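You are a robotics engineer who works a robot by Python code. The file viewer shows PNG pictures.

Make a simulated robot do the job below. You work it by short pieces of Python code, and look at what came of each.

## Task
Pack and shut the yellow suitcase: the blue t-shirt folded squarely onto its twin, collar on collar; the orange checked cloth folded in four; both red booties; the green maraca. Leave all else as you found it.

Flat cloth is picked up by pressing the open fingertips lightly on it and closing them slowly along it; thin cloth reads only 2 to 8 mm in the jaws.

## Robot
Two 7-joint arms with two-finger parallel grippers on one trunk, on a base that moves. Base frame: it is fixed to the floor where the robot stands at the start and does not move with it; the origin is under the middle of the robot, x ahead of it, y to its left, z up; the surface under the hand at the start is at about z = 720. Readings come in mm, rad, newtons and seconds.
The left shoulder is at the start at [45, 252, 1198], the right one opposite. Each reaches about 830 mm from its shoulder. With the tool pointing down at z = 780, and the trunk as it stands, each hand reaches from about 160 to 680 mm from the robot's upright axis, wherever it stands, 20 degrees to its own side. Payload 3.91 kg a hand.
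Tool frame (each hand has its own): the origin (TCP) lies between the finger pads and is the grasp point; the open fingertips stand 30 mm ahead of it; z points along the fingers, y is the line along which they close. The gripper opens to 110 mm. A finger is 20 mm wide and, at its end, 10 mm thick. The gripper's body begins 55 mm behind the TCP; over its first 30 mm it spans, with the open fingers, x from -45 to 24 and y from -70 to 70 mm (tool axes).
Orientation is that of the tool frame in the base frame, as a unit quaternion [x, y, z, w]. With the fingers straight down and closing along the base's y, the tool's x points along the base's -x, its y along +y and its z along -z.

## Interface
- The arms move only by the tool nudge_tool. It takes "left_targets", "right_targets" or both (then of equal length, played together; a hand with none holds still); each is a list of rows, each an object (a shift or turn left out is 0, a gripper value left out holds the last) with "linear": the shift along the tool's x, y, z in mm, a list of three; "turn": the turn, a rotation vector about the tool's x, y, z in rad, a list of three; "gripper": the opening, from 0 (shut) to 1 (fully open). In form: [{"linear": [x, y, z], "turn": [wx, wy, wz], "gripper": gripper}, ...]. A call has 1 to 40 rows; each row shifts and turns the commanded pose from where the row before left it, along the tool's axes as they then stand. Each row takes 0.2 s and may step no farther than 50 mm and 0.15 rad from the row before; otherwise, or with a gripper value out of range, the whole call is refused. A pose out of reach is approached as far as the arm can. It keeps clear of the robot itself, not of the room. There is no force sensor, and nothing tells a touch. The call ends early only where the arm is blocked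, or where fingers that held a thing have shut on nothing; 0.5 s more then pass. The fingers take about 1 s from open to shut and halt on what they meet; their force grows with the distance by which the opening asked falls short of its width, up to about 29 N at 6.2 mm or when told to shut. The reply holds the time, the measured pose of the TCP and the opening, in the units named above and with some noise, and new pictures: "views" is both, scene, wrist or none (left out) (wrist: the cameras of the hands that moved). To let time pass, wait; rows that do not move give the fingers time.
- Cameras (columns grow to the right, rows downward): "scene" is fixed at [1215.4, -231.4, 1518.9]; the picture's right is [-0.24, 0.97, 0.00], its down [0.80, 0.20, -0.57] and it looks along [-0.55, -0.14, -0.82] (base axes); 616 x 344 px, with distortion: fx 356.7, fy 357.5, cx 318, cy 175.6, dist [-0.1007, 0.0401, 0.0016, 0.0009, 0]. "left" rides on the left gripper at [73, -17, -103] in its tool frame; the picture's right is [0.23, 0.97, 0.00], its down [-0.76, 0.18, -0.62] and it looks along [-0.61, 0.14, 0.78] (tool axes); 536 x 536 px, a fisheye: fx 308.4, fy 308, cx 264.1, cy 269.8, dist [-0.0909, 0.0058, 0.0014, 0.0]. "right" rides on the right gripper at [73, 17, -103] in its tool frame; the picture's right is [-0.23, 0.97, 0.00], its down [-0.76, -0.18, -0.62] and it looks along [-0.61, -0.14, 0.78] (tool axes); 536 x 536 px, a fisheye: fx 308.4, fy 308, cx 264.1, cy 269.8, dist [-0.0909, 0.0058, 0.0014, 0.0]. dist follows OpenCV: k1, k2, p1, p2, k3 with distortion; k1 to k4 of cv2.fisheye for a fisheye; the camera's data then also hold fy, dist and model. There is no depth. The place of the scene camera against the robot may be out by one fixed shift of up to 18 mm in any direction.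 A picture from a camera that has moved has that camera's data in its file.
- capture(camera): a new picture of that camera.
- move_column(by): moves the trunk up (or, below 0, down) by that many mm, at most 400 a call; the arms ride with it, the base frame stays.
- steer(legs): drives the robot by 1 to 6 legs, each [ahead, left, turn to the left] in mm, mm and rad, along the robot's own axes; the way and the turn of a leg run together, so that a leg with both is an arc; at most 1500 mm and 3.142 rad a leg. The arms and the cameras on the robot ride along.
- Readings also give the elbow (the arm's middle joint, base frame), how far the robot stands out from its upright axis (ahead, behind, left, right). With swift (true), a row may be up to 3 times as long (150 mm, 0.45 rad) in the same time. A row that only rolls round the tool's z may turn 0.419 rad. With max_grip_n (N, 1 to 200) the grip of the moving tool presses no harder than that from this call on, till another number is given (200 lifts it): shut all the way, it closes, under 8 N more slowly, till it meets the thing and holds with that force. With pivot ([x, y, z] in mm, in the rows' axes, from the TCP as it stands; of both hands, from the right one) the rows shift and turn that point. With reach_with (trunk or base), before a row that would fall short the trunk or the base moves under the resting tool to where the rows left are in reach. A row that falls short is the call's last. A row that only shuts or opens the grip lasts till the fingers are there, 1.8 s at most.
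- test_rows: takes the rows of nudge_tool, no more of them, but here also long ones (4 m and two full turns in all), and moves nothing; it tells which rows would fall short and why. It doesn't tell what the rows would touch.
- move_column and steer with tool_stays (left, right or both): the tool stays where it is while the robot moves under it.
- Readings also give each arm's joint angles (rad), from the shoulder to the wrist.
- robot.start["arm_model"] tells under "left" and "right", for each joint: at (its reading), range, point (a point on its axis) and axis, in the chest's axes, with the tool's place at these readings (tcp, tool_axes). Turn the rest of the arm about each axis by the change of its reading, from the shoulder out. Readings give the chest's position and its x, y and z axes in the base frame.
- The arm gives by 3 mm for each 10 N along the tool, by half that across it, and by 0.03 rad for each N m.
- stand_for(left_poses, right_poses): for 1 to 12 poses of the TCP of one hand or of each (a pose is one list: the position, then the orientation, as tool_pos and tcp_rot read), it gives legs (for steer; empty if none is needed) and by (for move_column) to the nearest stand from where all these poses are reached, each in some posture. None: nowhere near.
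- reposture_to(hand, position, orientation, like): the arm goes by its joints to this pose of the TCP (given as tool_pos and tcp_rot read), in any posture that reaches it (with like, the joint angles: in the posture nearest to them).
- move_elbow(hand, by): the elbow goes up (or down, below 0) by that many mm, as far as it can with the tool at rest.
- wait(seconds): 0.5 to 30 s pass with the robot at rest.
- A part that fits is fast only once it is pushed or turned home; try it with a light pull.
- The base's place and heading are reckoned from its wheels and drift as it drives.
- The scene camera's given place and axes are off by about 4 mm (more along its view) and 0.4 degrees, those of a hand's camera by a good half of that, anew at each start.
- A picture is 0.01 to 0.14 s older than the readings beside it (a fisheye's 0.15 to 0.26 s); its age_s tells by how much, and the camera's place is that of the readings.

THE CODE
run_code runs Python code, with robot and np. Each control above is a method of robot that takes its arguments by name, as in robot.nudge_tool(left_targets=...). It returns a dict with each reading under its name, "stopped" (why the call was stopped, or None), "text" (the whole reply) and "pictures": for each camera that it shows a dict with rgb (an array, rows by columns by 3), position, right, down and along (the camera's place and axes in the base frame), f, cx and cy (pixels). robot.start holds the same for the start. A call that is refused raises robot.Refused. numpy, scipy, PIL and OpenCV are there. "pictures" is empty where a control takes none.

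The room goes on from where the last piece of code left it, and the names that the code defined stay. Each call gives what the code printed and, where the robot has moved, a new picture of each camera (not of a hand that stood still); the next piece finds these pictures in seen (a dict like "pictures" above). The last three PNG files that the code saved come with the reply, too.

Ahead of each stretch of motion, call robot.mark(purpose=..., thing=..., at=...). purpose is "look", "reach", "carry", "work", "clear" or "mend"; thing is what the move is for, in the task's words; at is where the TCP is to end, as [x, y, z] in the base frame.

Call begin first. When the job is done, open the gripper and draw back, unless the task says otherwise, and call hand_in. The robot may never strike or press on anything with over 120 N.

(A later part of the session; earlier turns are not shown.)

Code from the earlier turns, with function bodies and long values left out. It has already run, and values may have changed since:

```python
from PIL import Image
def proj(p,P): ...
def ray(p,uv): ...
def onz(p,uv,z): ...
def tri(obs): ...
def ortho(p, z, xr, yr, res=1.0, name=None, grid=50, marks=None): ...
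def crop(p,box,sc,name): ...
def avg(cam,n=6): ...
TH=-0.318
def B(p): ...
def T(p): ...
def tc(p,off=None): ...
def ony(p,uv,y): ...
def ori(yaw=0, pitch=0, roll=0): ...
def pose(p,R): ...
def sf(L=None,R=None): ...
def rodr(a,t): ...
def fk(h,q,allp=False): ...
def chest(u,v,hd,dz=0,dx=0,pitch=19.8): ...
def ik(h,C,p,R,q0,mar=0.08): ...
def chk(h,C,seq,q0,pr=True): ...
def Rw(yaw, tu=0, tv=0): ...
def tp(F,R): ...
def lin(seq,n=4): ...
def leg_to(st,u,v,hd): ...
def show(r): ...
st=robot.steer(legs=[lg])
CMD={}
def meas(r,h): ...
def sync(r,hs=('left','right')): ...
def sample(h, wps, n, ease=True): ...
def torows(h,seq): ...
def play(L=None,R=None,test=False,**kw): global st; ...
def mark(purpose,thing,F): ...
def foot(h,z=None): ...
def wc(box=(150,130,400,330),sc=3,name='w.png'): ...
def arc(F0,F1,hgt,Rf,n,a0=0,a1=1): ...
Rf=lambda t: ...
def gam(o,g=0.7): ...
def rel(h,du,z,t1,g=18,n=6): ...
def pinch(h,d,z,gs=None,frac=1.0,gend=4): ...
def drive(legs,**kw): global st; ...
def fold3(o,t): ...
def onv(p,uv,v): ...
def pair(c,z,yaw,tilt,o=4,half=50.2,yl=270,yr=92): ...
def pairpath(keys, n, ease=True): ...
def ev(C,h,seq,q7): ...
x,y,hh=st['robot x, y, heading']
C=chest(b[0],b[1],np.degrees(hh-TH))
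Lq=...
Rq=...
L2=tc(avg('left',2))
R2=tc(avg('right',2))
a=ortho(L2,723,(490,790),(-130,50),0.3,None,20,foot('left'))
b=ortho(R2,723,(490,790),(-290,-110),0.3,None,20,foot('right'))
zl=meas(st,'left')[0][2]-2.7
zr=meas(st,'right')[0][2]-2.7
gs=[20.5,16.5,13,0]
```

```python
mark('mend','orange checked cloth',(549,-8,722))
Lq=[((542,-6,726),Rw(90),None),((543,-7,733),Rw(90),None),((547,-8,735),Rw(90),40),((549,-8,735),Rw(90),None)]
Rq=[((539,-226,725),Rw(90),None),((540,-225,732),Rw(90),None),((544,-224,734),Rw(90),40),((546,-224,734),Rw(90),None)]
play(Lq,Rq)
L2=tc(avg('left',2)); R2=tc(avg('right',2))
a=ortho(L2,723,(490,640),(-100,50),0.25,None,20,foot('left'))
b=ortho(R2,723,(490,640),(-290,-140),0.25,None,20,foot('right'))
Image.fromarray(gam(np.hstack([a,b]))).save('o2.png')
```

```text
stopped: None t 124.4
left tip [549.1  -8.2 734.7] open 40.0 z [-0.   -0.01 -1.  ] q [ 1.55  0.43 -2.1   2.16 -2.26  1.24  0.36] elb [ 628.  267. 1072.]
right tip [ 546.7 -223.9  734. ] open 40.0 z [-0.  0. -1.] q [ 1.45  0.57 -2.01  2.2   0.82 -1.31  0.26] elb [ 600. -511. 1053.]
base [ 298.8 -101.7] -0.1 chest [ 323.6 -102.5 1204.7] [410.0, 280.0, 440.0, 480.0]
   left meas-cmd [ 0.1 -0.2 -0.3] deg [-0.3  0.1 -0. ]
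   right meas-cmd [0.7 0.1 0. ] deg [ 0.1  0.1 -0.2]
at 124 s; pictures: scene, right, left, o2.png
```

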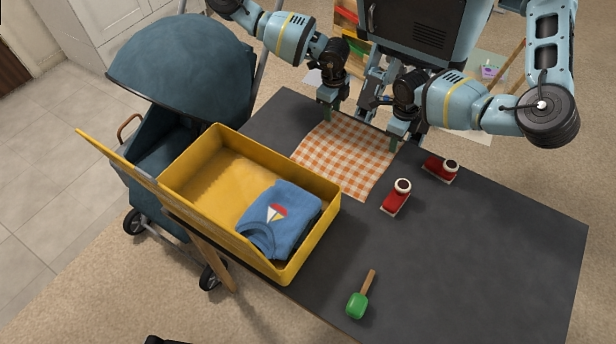

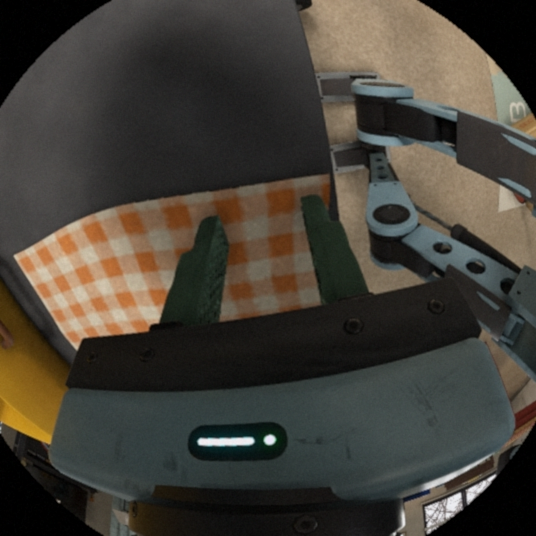

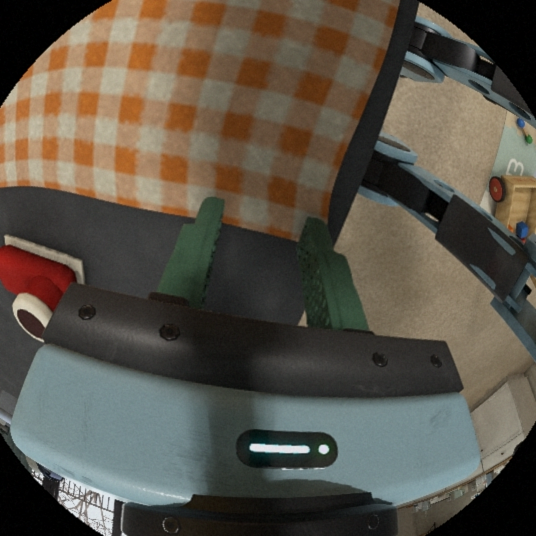

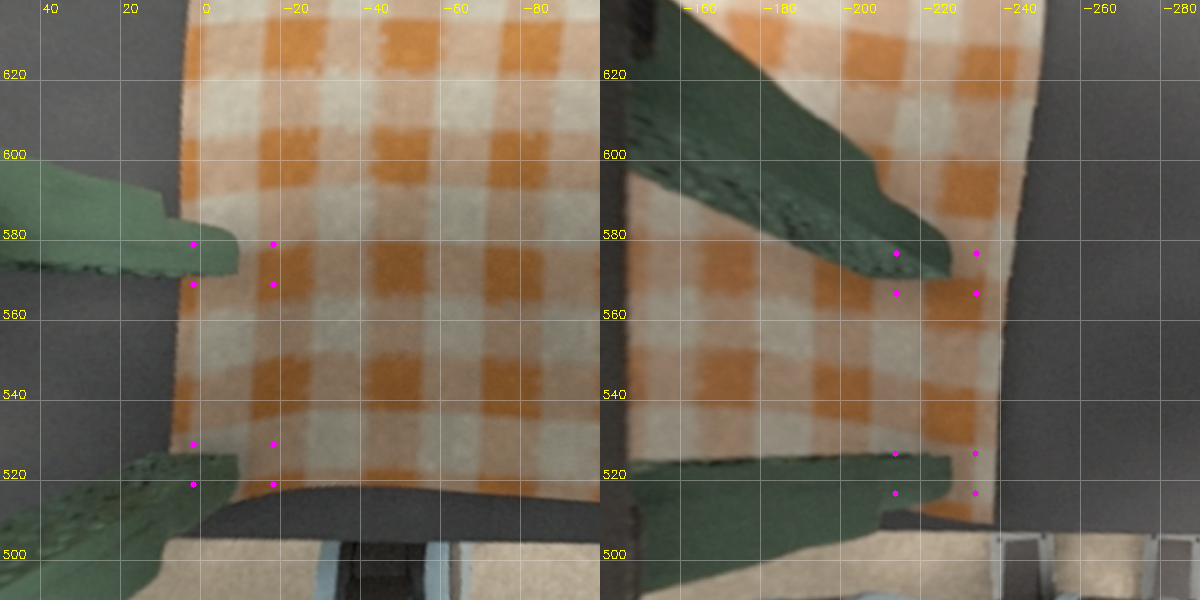

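```python
play(sample('left',[(1,(545,-7,718.8),Rw(90),None)],3),sample('right',[(1,(542,-223,717.9),Rw(90),None)],3))
def closing(h,d,gs,frac):
    F,R,g=CMD[h]; out=[]
    for gi in gs:
        out.append((F+np.array(d,float)*frac*(g-max(gi,3))/2,R,gi))
    return out
gs=[36.8,33.6,30.4,27.2,24,20.8]
play(closing('left',(1,0,0),gs,0.5),closing('right',(1,0,0),gs,0.5))
wc((150,100,400,330),3)
```

```text
stopped: None t 125.3
left tip [545.8  -8.2 722.3] open 40.0 z [-0.   -0.01 -1.  ] q [ 1.52  0.43 -2.12  2.13 -2.29  1.22  0.36] elb [ 625.  266. 1064.]
right tip [ 543.4 -222.5  721.5] open 40.0 z [ 0. -0. -1.] q [ 1.42  0.56 -2.02  2.17  0.79 -1.29  0.26] elb [ 598. -508. 1046.]
base [ 298.8 -101.7] -0.1 chest [ 322.7 -102.7 1204.7] [400.0, 280.0, 440.0, 480.0]
   left meas-cmd [ 0.8 -1.2  3.5] deg [-0.3  0.1 -0.1]
   right meas-cmd [1.4 0.5 3.6] deg [-0.1 -0.1 -0.2]
stopped: None t 127.9
left tip [548.   -8.1 722.1] open 19.7 z [-0.   -0.01 -1.  ] q [ 1.53  0.43 -2.11  2.12 -2.28  1.22  0.35] elb [ 625.  266. 1065.]
right tip [ 546.  -221.9  721.7] open 19.7 z [ 0.  0. -1.] q [ 1.42  0.56 -2.01  2.17  0.8  -1.29  0.25] elb [ 599. -507. 1046.]
base [ 298.8 -101.7] -0.1 chest [ 322.3 -102.5 1204.3] [400.0, 280.0, 440.0, 480.0]
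   left meas-cmd [-1.8 -1.1  3.3] deg [-0.3  0.1 -0.2]
   right meas-cmd [-0.8  1.1  3.8] deg [0.  0.  0.1]
at 128 s; pictures: scene, right, left, w.png
```

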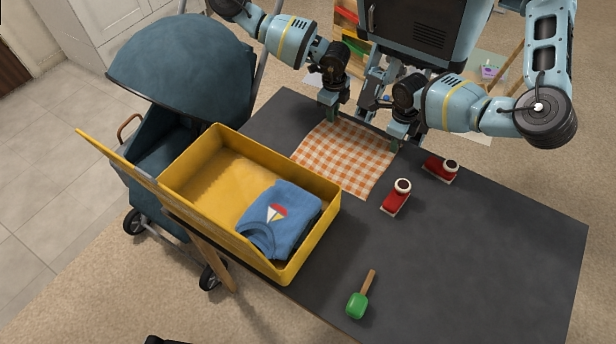

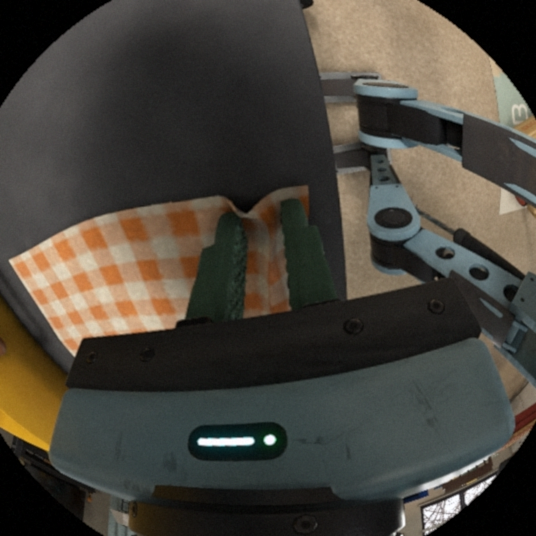

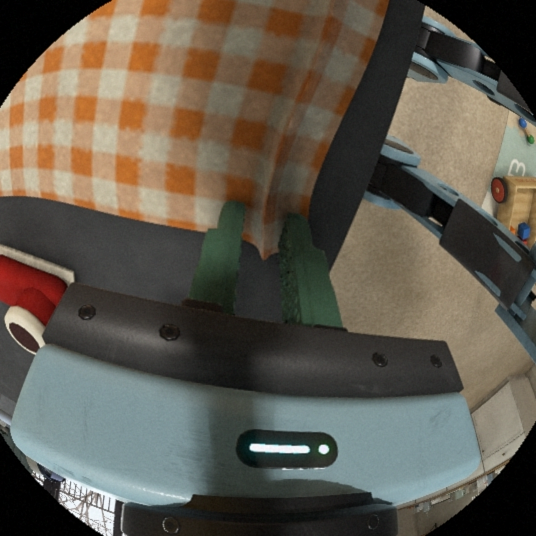

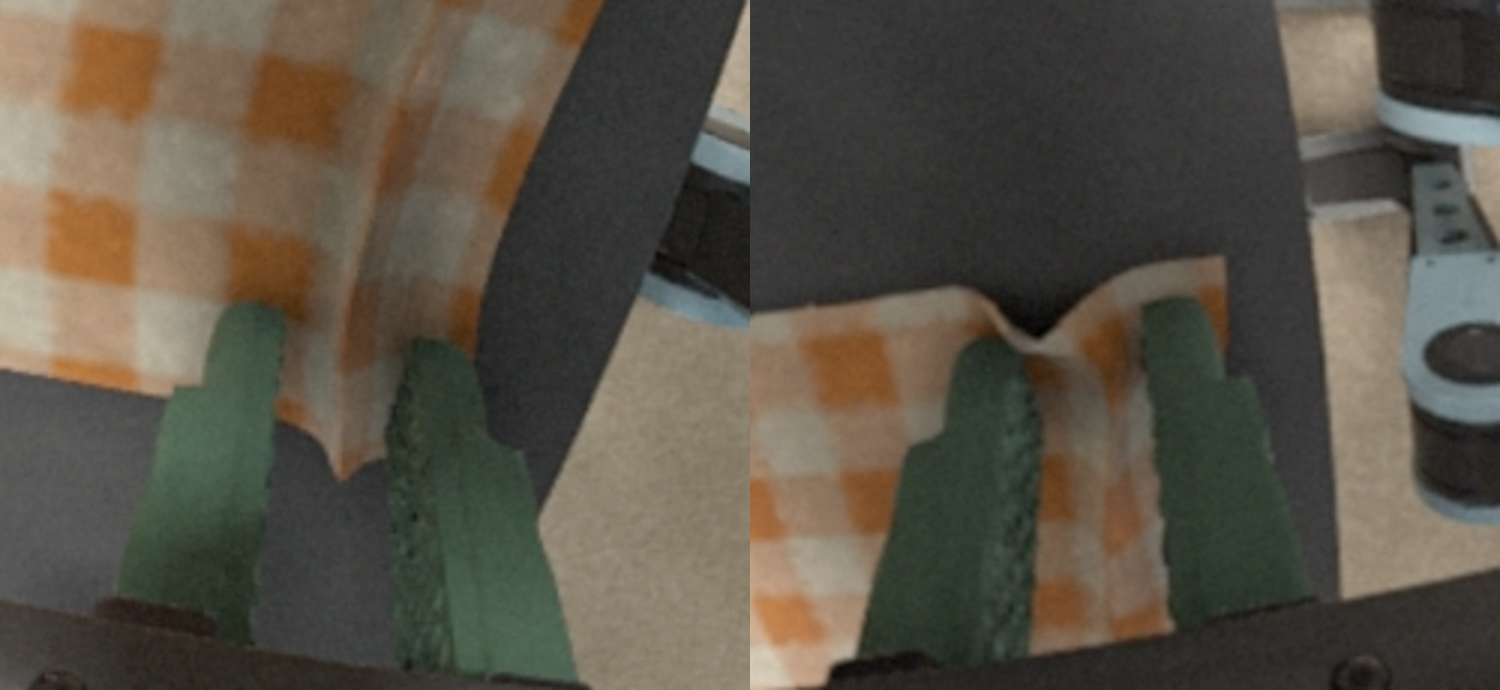

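```python
gs=[16.8,13,0,0,0]
play(closing('left',(1,0,0),gs,0.5),closing('right',(1,0,0),gs,0.5))
wc((150,100,400,330),3)
S2=tc(avg('scene',4),(-4,-2,0));R2=tc(avg('right',2))
Image.fromarray(gam(np.hstack([ortho(S2,723,(490,820),(-290,60),0.5,None,20),ortho(R2,723,(490,820),(-290,60),0.5,None,20)]))).save('o.png')
```

```text
stopped: None t 129.5
left tip [552.5  -8.  722. ] open 3.8 z [-0. -0. -1.] q [ 1.53  0.43 -2.11  2.11 -2.27  1.22  0.34] elb [ 626.  265. 1066.]
right tip [ 549.6 -221.8  721.6] open 4.1 z [-0.  0. -1.] q [ 1.43  0.56 -2.01  2.16  0.81 -1.28  0.24] elb [ 599. -508. 1047.]
base [ 298.8 -101.7] -0.1 chest [ 322.2 -102.5 1204.3] [400.0, 280.0, 440.0, 480.0]
   left meas-cmd [-1.7 -1.   3.2] deg [-0.1  0.1 -0.2]
   right meas-cmd [-1.6  1.2  3.7] deg [ 0.1  0.2 -0.1]
at 130 s; pictures: scene, right, left, w.png, o.png
```

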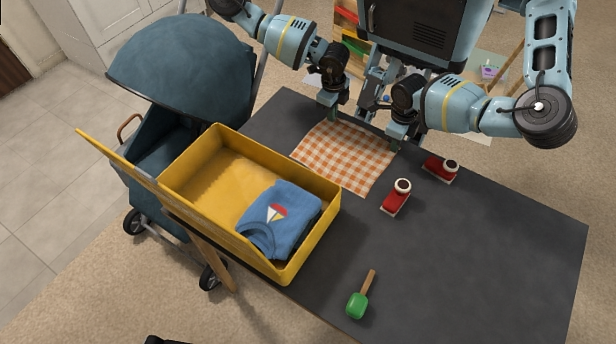

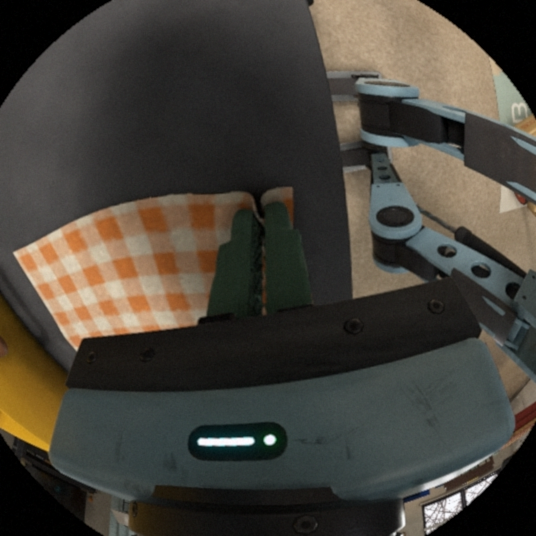

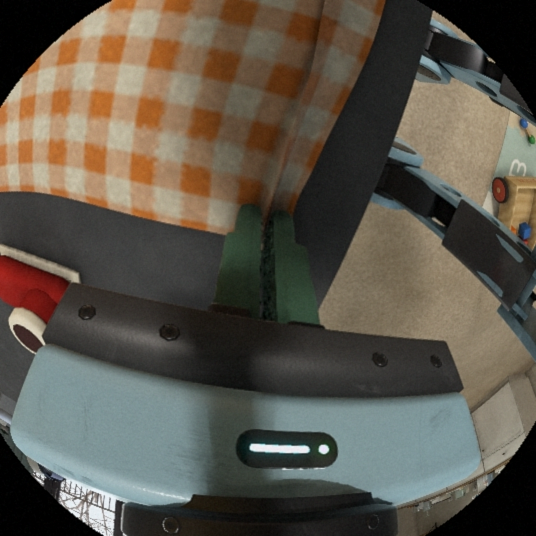

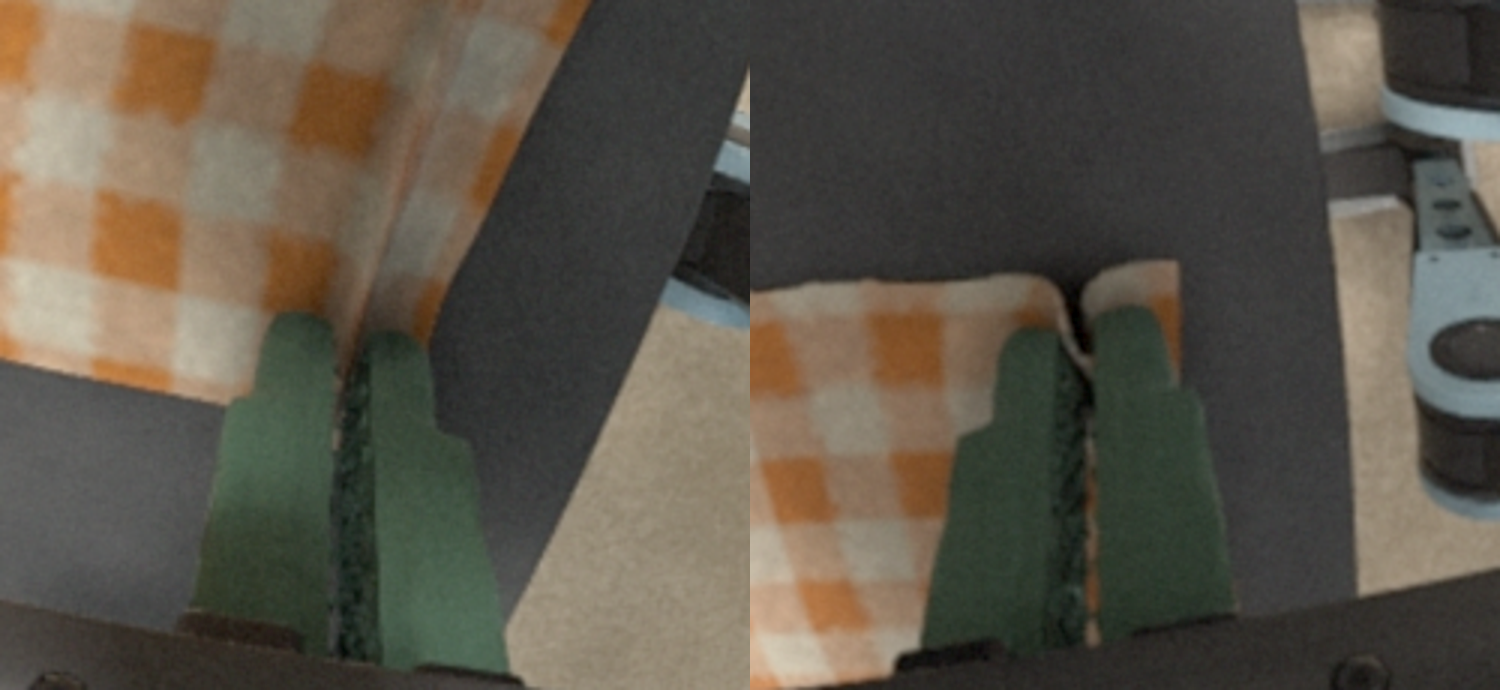

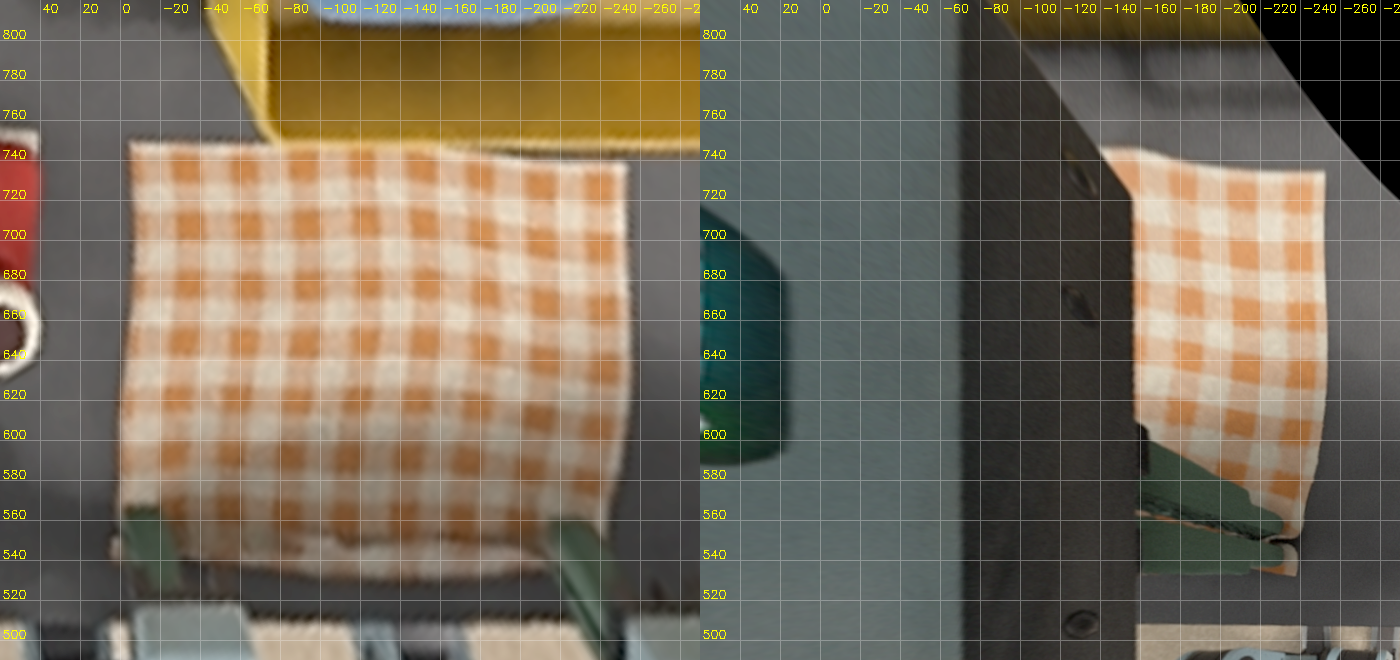

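```python
A0L=CMD['left'][0].copy();A0R=CMD['right'][0].copy(); A0L[2]=722;A0R[2]=722
mark('work','orange checked cloth',(694,-17,735))
Lq=arc(A0L,(693,-16,736),52,lambda t:Rw(90,-28*t),14); Rq=arc(A0R,(680,-233,736),50,lambda t:Rw(90,-21*t),14)
r=play(Lq,Rq,test=True)
if 'every row' in r['text']:
    play(Lq,Rq); wc((100,40,440,330),2)
    S2=tc(avg('scene',4),(-4,-2,0))
    Image.fromarray(gam(ortho(S2,725,(520,820),(-290,60),0.4,None,20))).save('o.png')
```

```text
left 14 rows; max step 16.1 mm 0.035 rad
right 14 rows; max step 16.3 mm 0.026 rad
every row is in reach
stopped: None t 133.1
left tip [693.3 -16.7 735.6] open 2.6 z [-0.47 -0.   -0.89] q [ 1.56  0.27 -1.86  1.26 -1.37  1.36 -0.62] elb [ 646.  213. 1074.]
right tip [ 680.7 -232.1  736.6] open 2.3 z [-0.36  0.   -0.93] q [ 1.54  0.47 -1.81  1.53  1.57 -1.32 -0.5 ] elb [ 628. -479. 1074.]
base [ 298.8 -101.7] -0.1 chest [ 323.9 -102.6 1203.8] [560.0, 280.0, 390.0, 450.0]
   left meas-cmd [ 0.3 -0.7 -0.4] deg [-0.2 -0.3  0.2]
   right meas-cmd [0.7 0.9 0.6] deg [ 0.2  0.  -0.1]
at 133 s; pictures: scene, right, left, w.png, o.png
```

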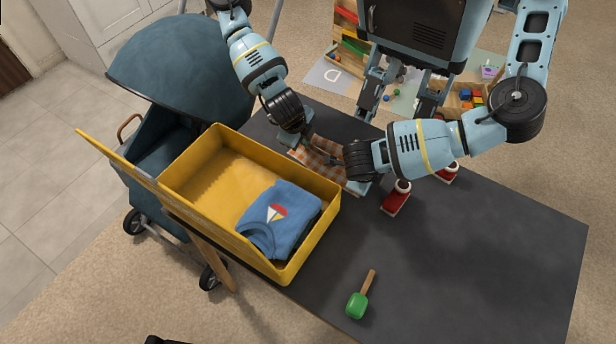

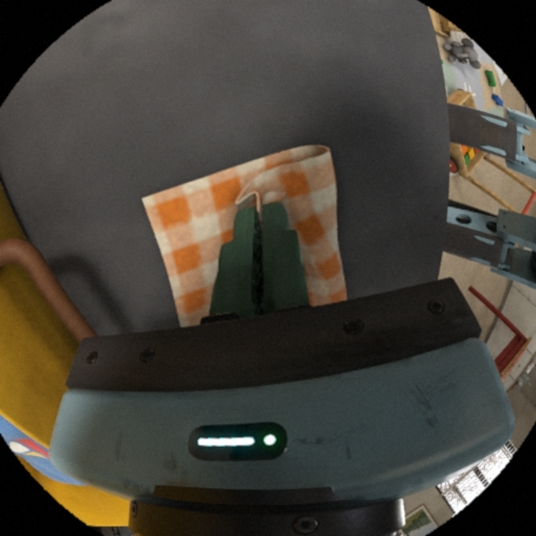

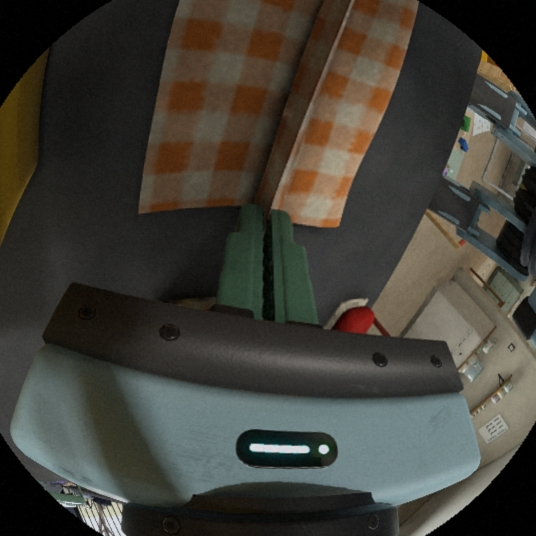

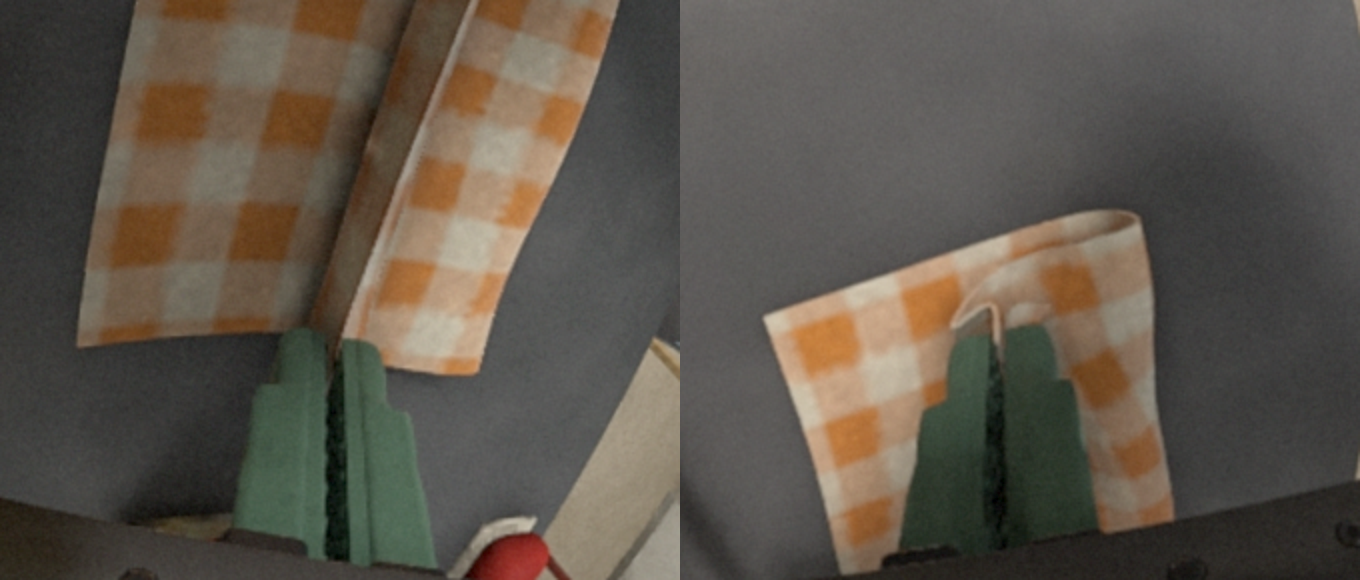

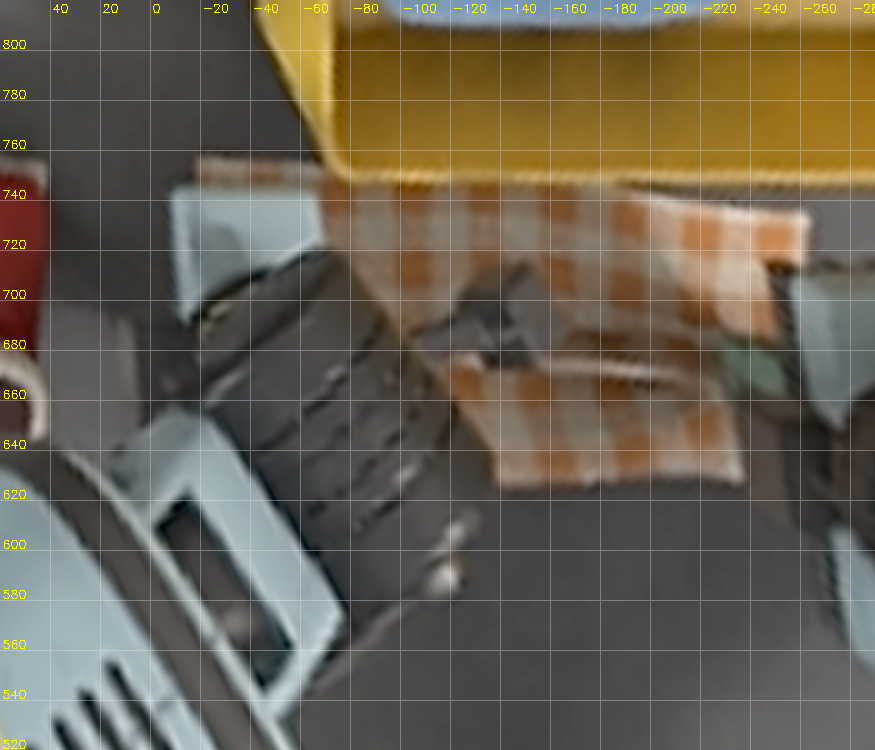

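```python
L2=tc(avg('left',2)); R2=tc(avg('right',2))
a=ortho(L2,724,(600,790),(-150,30),0.25,None,20)
b=ortho(R2,724,(600,790),(-290,-130),0.25,None,20)
Image.fromarray(gam(np.hstack([a,b]))).save('o2.png')
```

```text
at 133 s; pictures: o2.png
```

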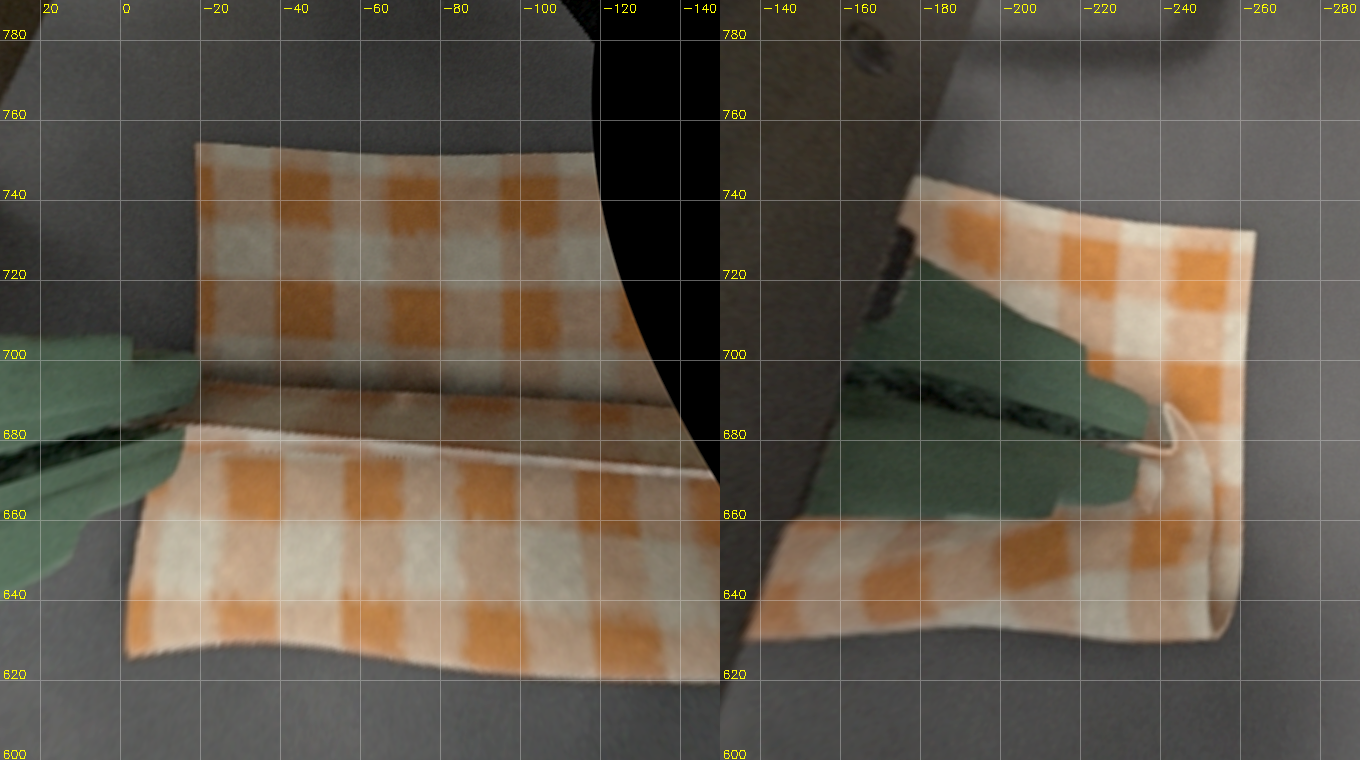

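```python
mark('work','orange checked cloth',(678,-26,738))
Lq=sample('left',[(0.5,(683,-21,746),Rw(88,-30),None),(1,(678,-25,738),Rw(85,-36),None)],7)
Rq=sample('right',[(0.5,(657,-237,748),Rw(88,-26),None),(1,(647,-239,738),Rw(85,-34),None)],7)
play(Lq,Rq)
L2=tc(avg('left',2)); R2=tc(avg('right',2))
a=ortho(L2,724,(580,790),(-150,30),0.25,None,20)
b=ortho(R2,724,(580,790),(-290,-130),0.25,None,20)
Image.fromarray(gam(np.hstack([a,b]))).save('o2.png')
S2=tc(avg('scene',4),(-4,-2,0))
Image.fromarray(gam(ortho(S2,725,(520,820),(-290,60),0.4,None,20))).save('o.png')
```

```text
stopped: None t 134.8
left tip [678.5 -25.8 737.8] open 2.6 z [-0.59 -0.   -0.81] q [ 1.52  0.21 -1.84  1.14 -1.28  1.47 -0.78] elb [ 644.  192. 1061.]
right tip [ 647.4 -238.3  738.3] open 2.3 z [-0.56  0.   -0.83] q [ 1.5   0.45 -1.81  1.44  1.75 -1.43 -0.53] elb [ 626. -472. 1064.]
base [ 298.8 -101.7] -0.1 chest [ 324.  -102.4 1204. ] [580.0, 280.0, 370.0, 440.0]
   left meas-cmd [ 0.5 -0.8 -0.2] deg [0.  0.  0.1]
   right meas-cmd [0.4 0.7 0.3] deg [ 0.2 -0.1  0.1]
at 135 s; pictures: scene, right, left, o2.png, o.png
```

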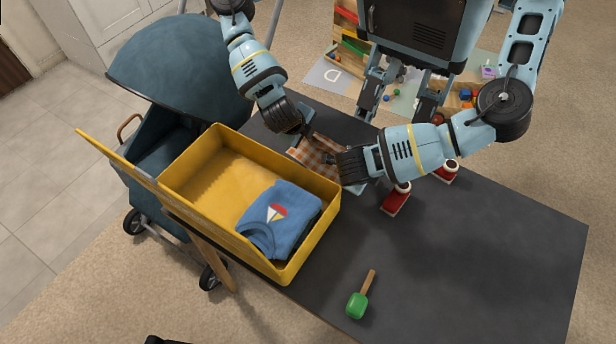

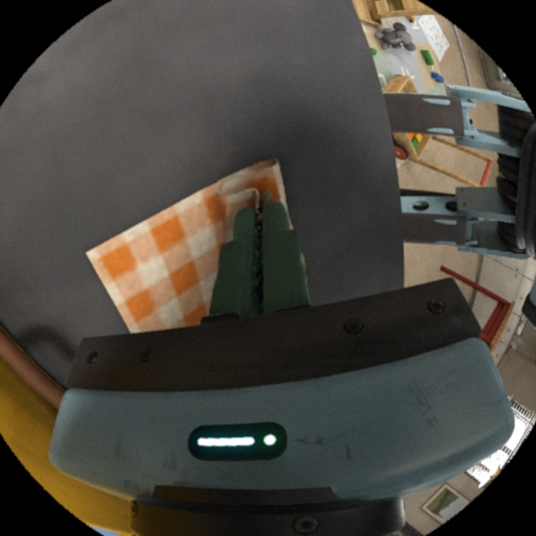

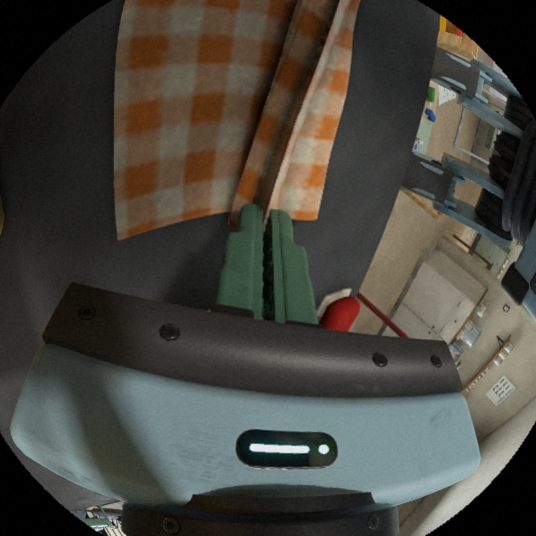

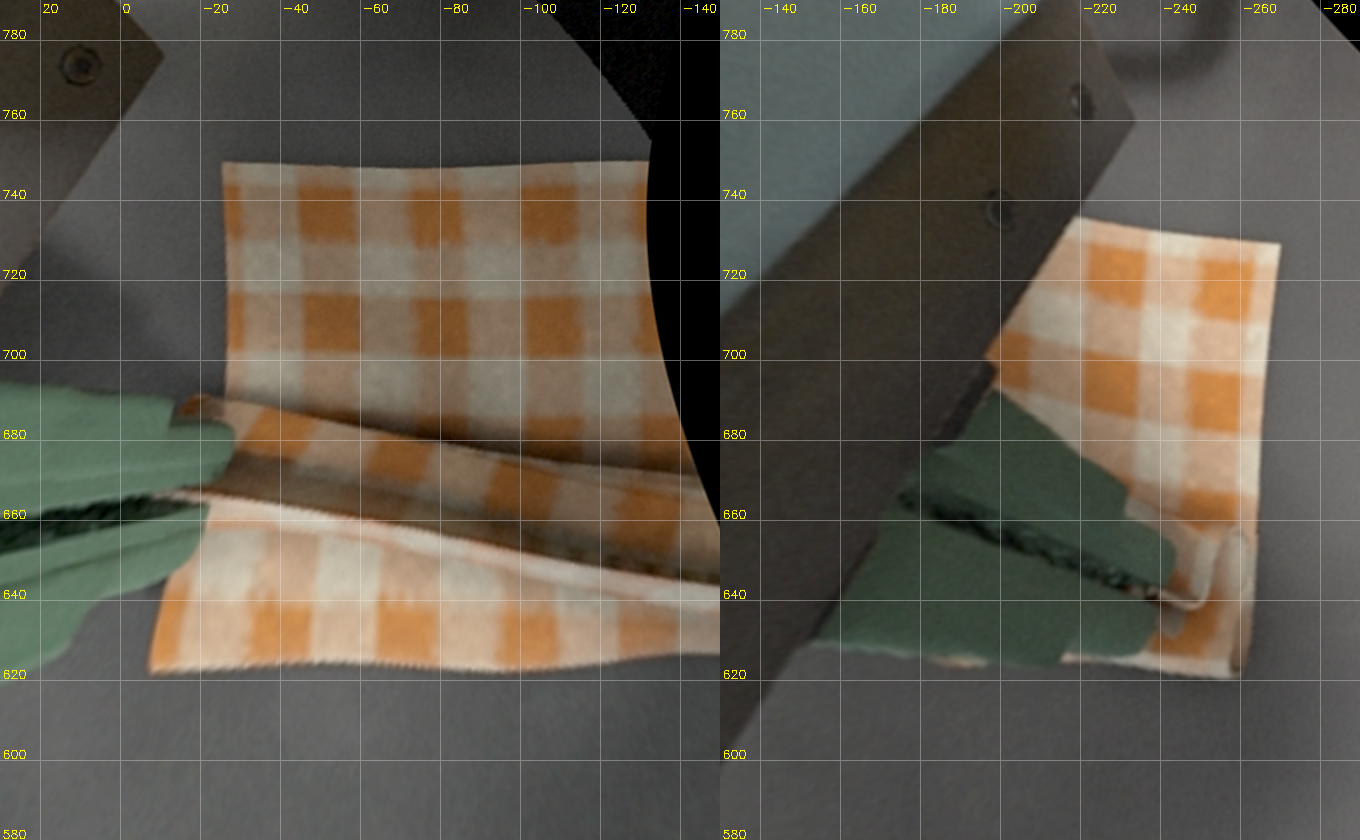

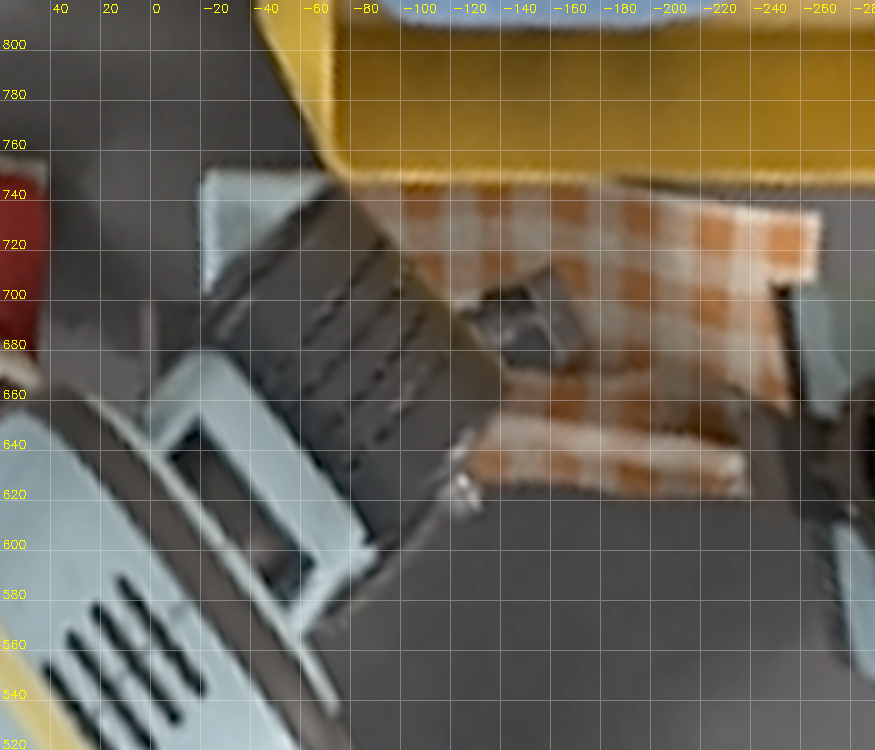

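```python
mark('clear','orange checked cloth',(745,-32,760))
Lq=[((679,-25,739),Rw(85,-35),17),((679,-25,739),Rw(85,-34),None)]+[((u,-25-0.09*(u-679),z),Rw(85,t),None) for u,z,t in[(686,737,-30),(695,735,-24),(705,733,-17),(715,731,-10),(726,730,-3),(736,731,4),(745,738,11),(748,760,12)]]
Rq=[((648,-239,739),Rw(85,-33),17),((648,-239,739),Rw(85,-32),None)]+[((u,-239-0.09*(u-648),z),Rw(85,t),None) for u,z,t in[(657,736,-28),(669,734,-22),(682,732,-16),(695,730,-10),(708,729,-4),(721,730,2),(732,737,8),(734,760,10)]]
play(Lq,Rq)
L2=tc(avg('left',2)); R2=tc(avg('right',2))
a=ortho(L2,725,(580,790),(-180,30),0.3,None,20)
b=ortho(R2,725,(580,790),(-300,-90),0.3,None,20)
Image.fromarray(gam(np.hstack([a,b]))).save('o2.png')
S2=tc(avg('scene',4),(-4,-2,0))
Image.fromarray(gam(ortho(S2,725,(520,820),(-290,60),0.4,None,20))).save('o.png')
```

```text
stopped: None t 137.3
left tip [748.2 -30.9 759.3] open 17.4 z [ 0.21 -0.   -0.98] q [ 1.72  0.34 -2.03  1.74 -2.11  1.09 -0.04] elb [ 655.  237. 1122.]
right tip [ 733.8 -246.7  759.5] open 17.4 z [ 0.17 -0.   -0.99] q [ 1.62  0.6  -1.9   1.86  0.98 -1.16 -0.02] elb [ 619. -517. 1102.]
base [ 298.8 -101.7] -0.1 chest [ 323.7 -102.6 1204.3] [490.0, 280.0, 410.0, 490.0]
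   left meas-cmd [ 0.2  0.3 -0.7] deg [-0.1 -0.2  0.1]
   right meas-cmd [-0.2  0.  -0.5] deg [-0.   0.2  0.1]
at 137 s; pictures: scene, right, left, o2.png, o.png
```

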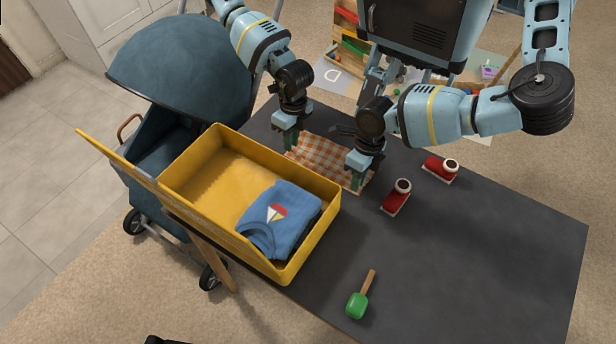

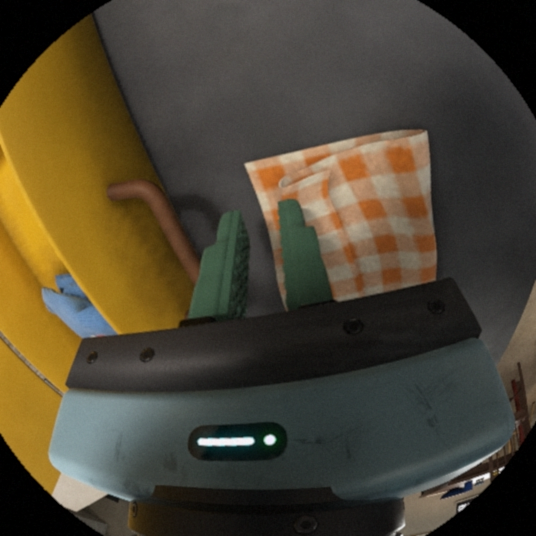

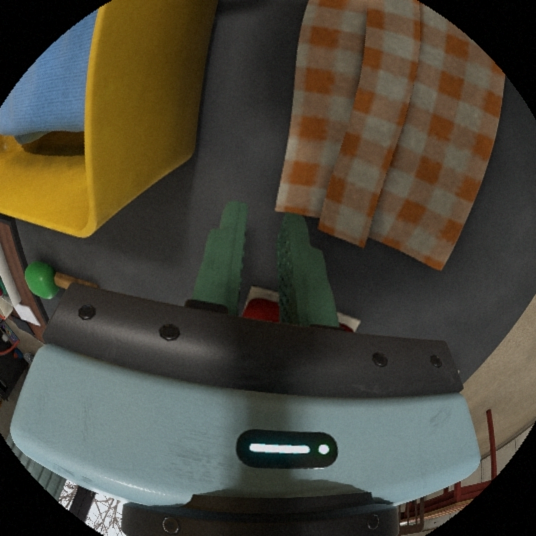

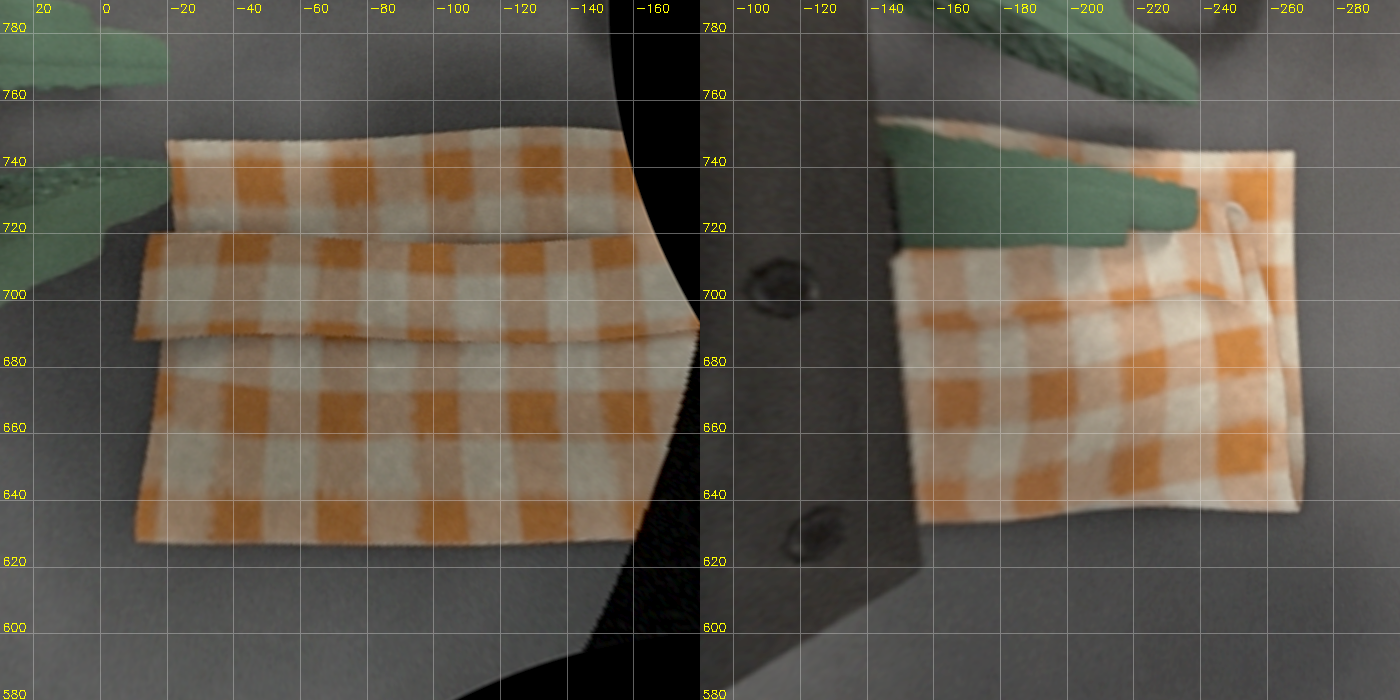

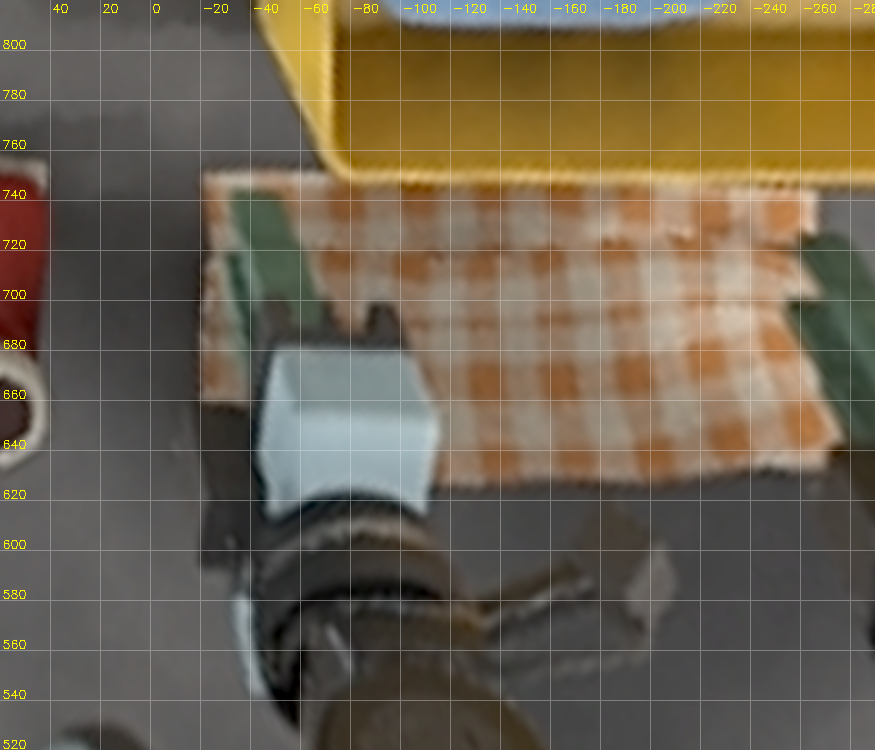

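```python
mark('mend','orange checked cloth',(695,-33,723))
Lq=sample('left',[(0.55,(668,-33,755),Rw(90,3),None),(0.8,(662,-33,738),Rw(90,1),None),(1,(662,-33,721.3),Rw(90,1),None)],8)
Rq=sample('right',[(0.55,(678,-243,755),Rw(90,3),None),(0.8,(673,-243,738),Rw(90,1),None),(1,(673,-243,720.6),Rw(90,1),None)],8)
play(Lq,Rq)
def spread(h,d,gend,n,dz=0):
    F,R,g=CMD[h]; gs=np.linspace(g,gend,n+1)[1:]; out=[]; prev=None
    for gi in list(gs)+[gend]:
        Fi=F+np.array(d,float)*(gi-g)/2; Fi[2]+=dz*(gi-g)/(gend-g); out.append((Fi,R,prev)); prev=float(gi)
    return out
play(spread('left',(1,0,0),83,10,0.5),spread('right',(1,0,0),77,10,0.5))
wc((60,20,480,330),2)
```

```text
stopped: None t 139.2
left tip [662.7 -34.  723.6] open 17.4 z [ 0.02  0.   -1.  ] q [ 1.62  0.34 -2.04  1.79 -2.03  1.11  0.07] elb [ 646.  237. 1091.]
right tip [ 673.6 -242.4  723. ] open 17.4 z [ 0.02 -0.   -1.  ] q [ 1.55  0.58 -1.95  1.87  1.04 -1.14 -0.1 ] elb [ 614. -512. 1083.]
base [ 298.8 -101.7] -0.1 chest [ 322.5 -102.6 1204.9] [430.0, 280.0, 410.0, 480.0]
   left meas-cmd [ 0.7 -1.   2.3] deg [ 0.  -0.1 -0. ]
   right meas-cmd [0.6 0.6 2.4] deg [-0.  -0.4  0.1]
stopped: None t 141.8
left tip [694.3 -34.2 723.1] open 83.2 z [ 0.01 -0.   -1.  ] q [ 1.63  0.33 -2.01  1.69 -1.96  1.09 -0.06] elb [ 648.  232. 1094.]
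right tip [ 702.6 -241.9  723.3] open 74.8 z [ 0.01  0.   -1.  ] q [ 1.56  0.55 -1.92  1.77  1.12 -1.13 -0.2 ] elb [ 620. -504. 1085.]
base [ 298.8 -101.7] -0.1 chest [ 322.7 -102.4 1204.5] [460.0, 280.0, 410.0, 480.0]
   left meas-cmd [-0.7 -1.2  1.3] deg [-0.1  0.4 -0.2]
   right meas-cmd [-0.4  1.1  2.2] deg [0.1 0.4 0.4]
at 142 s; pictures: scene, right, left, w.png
```

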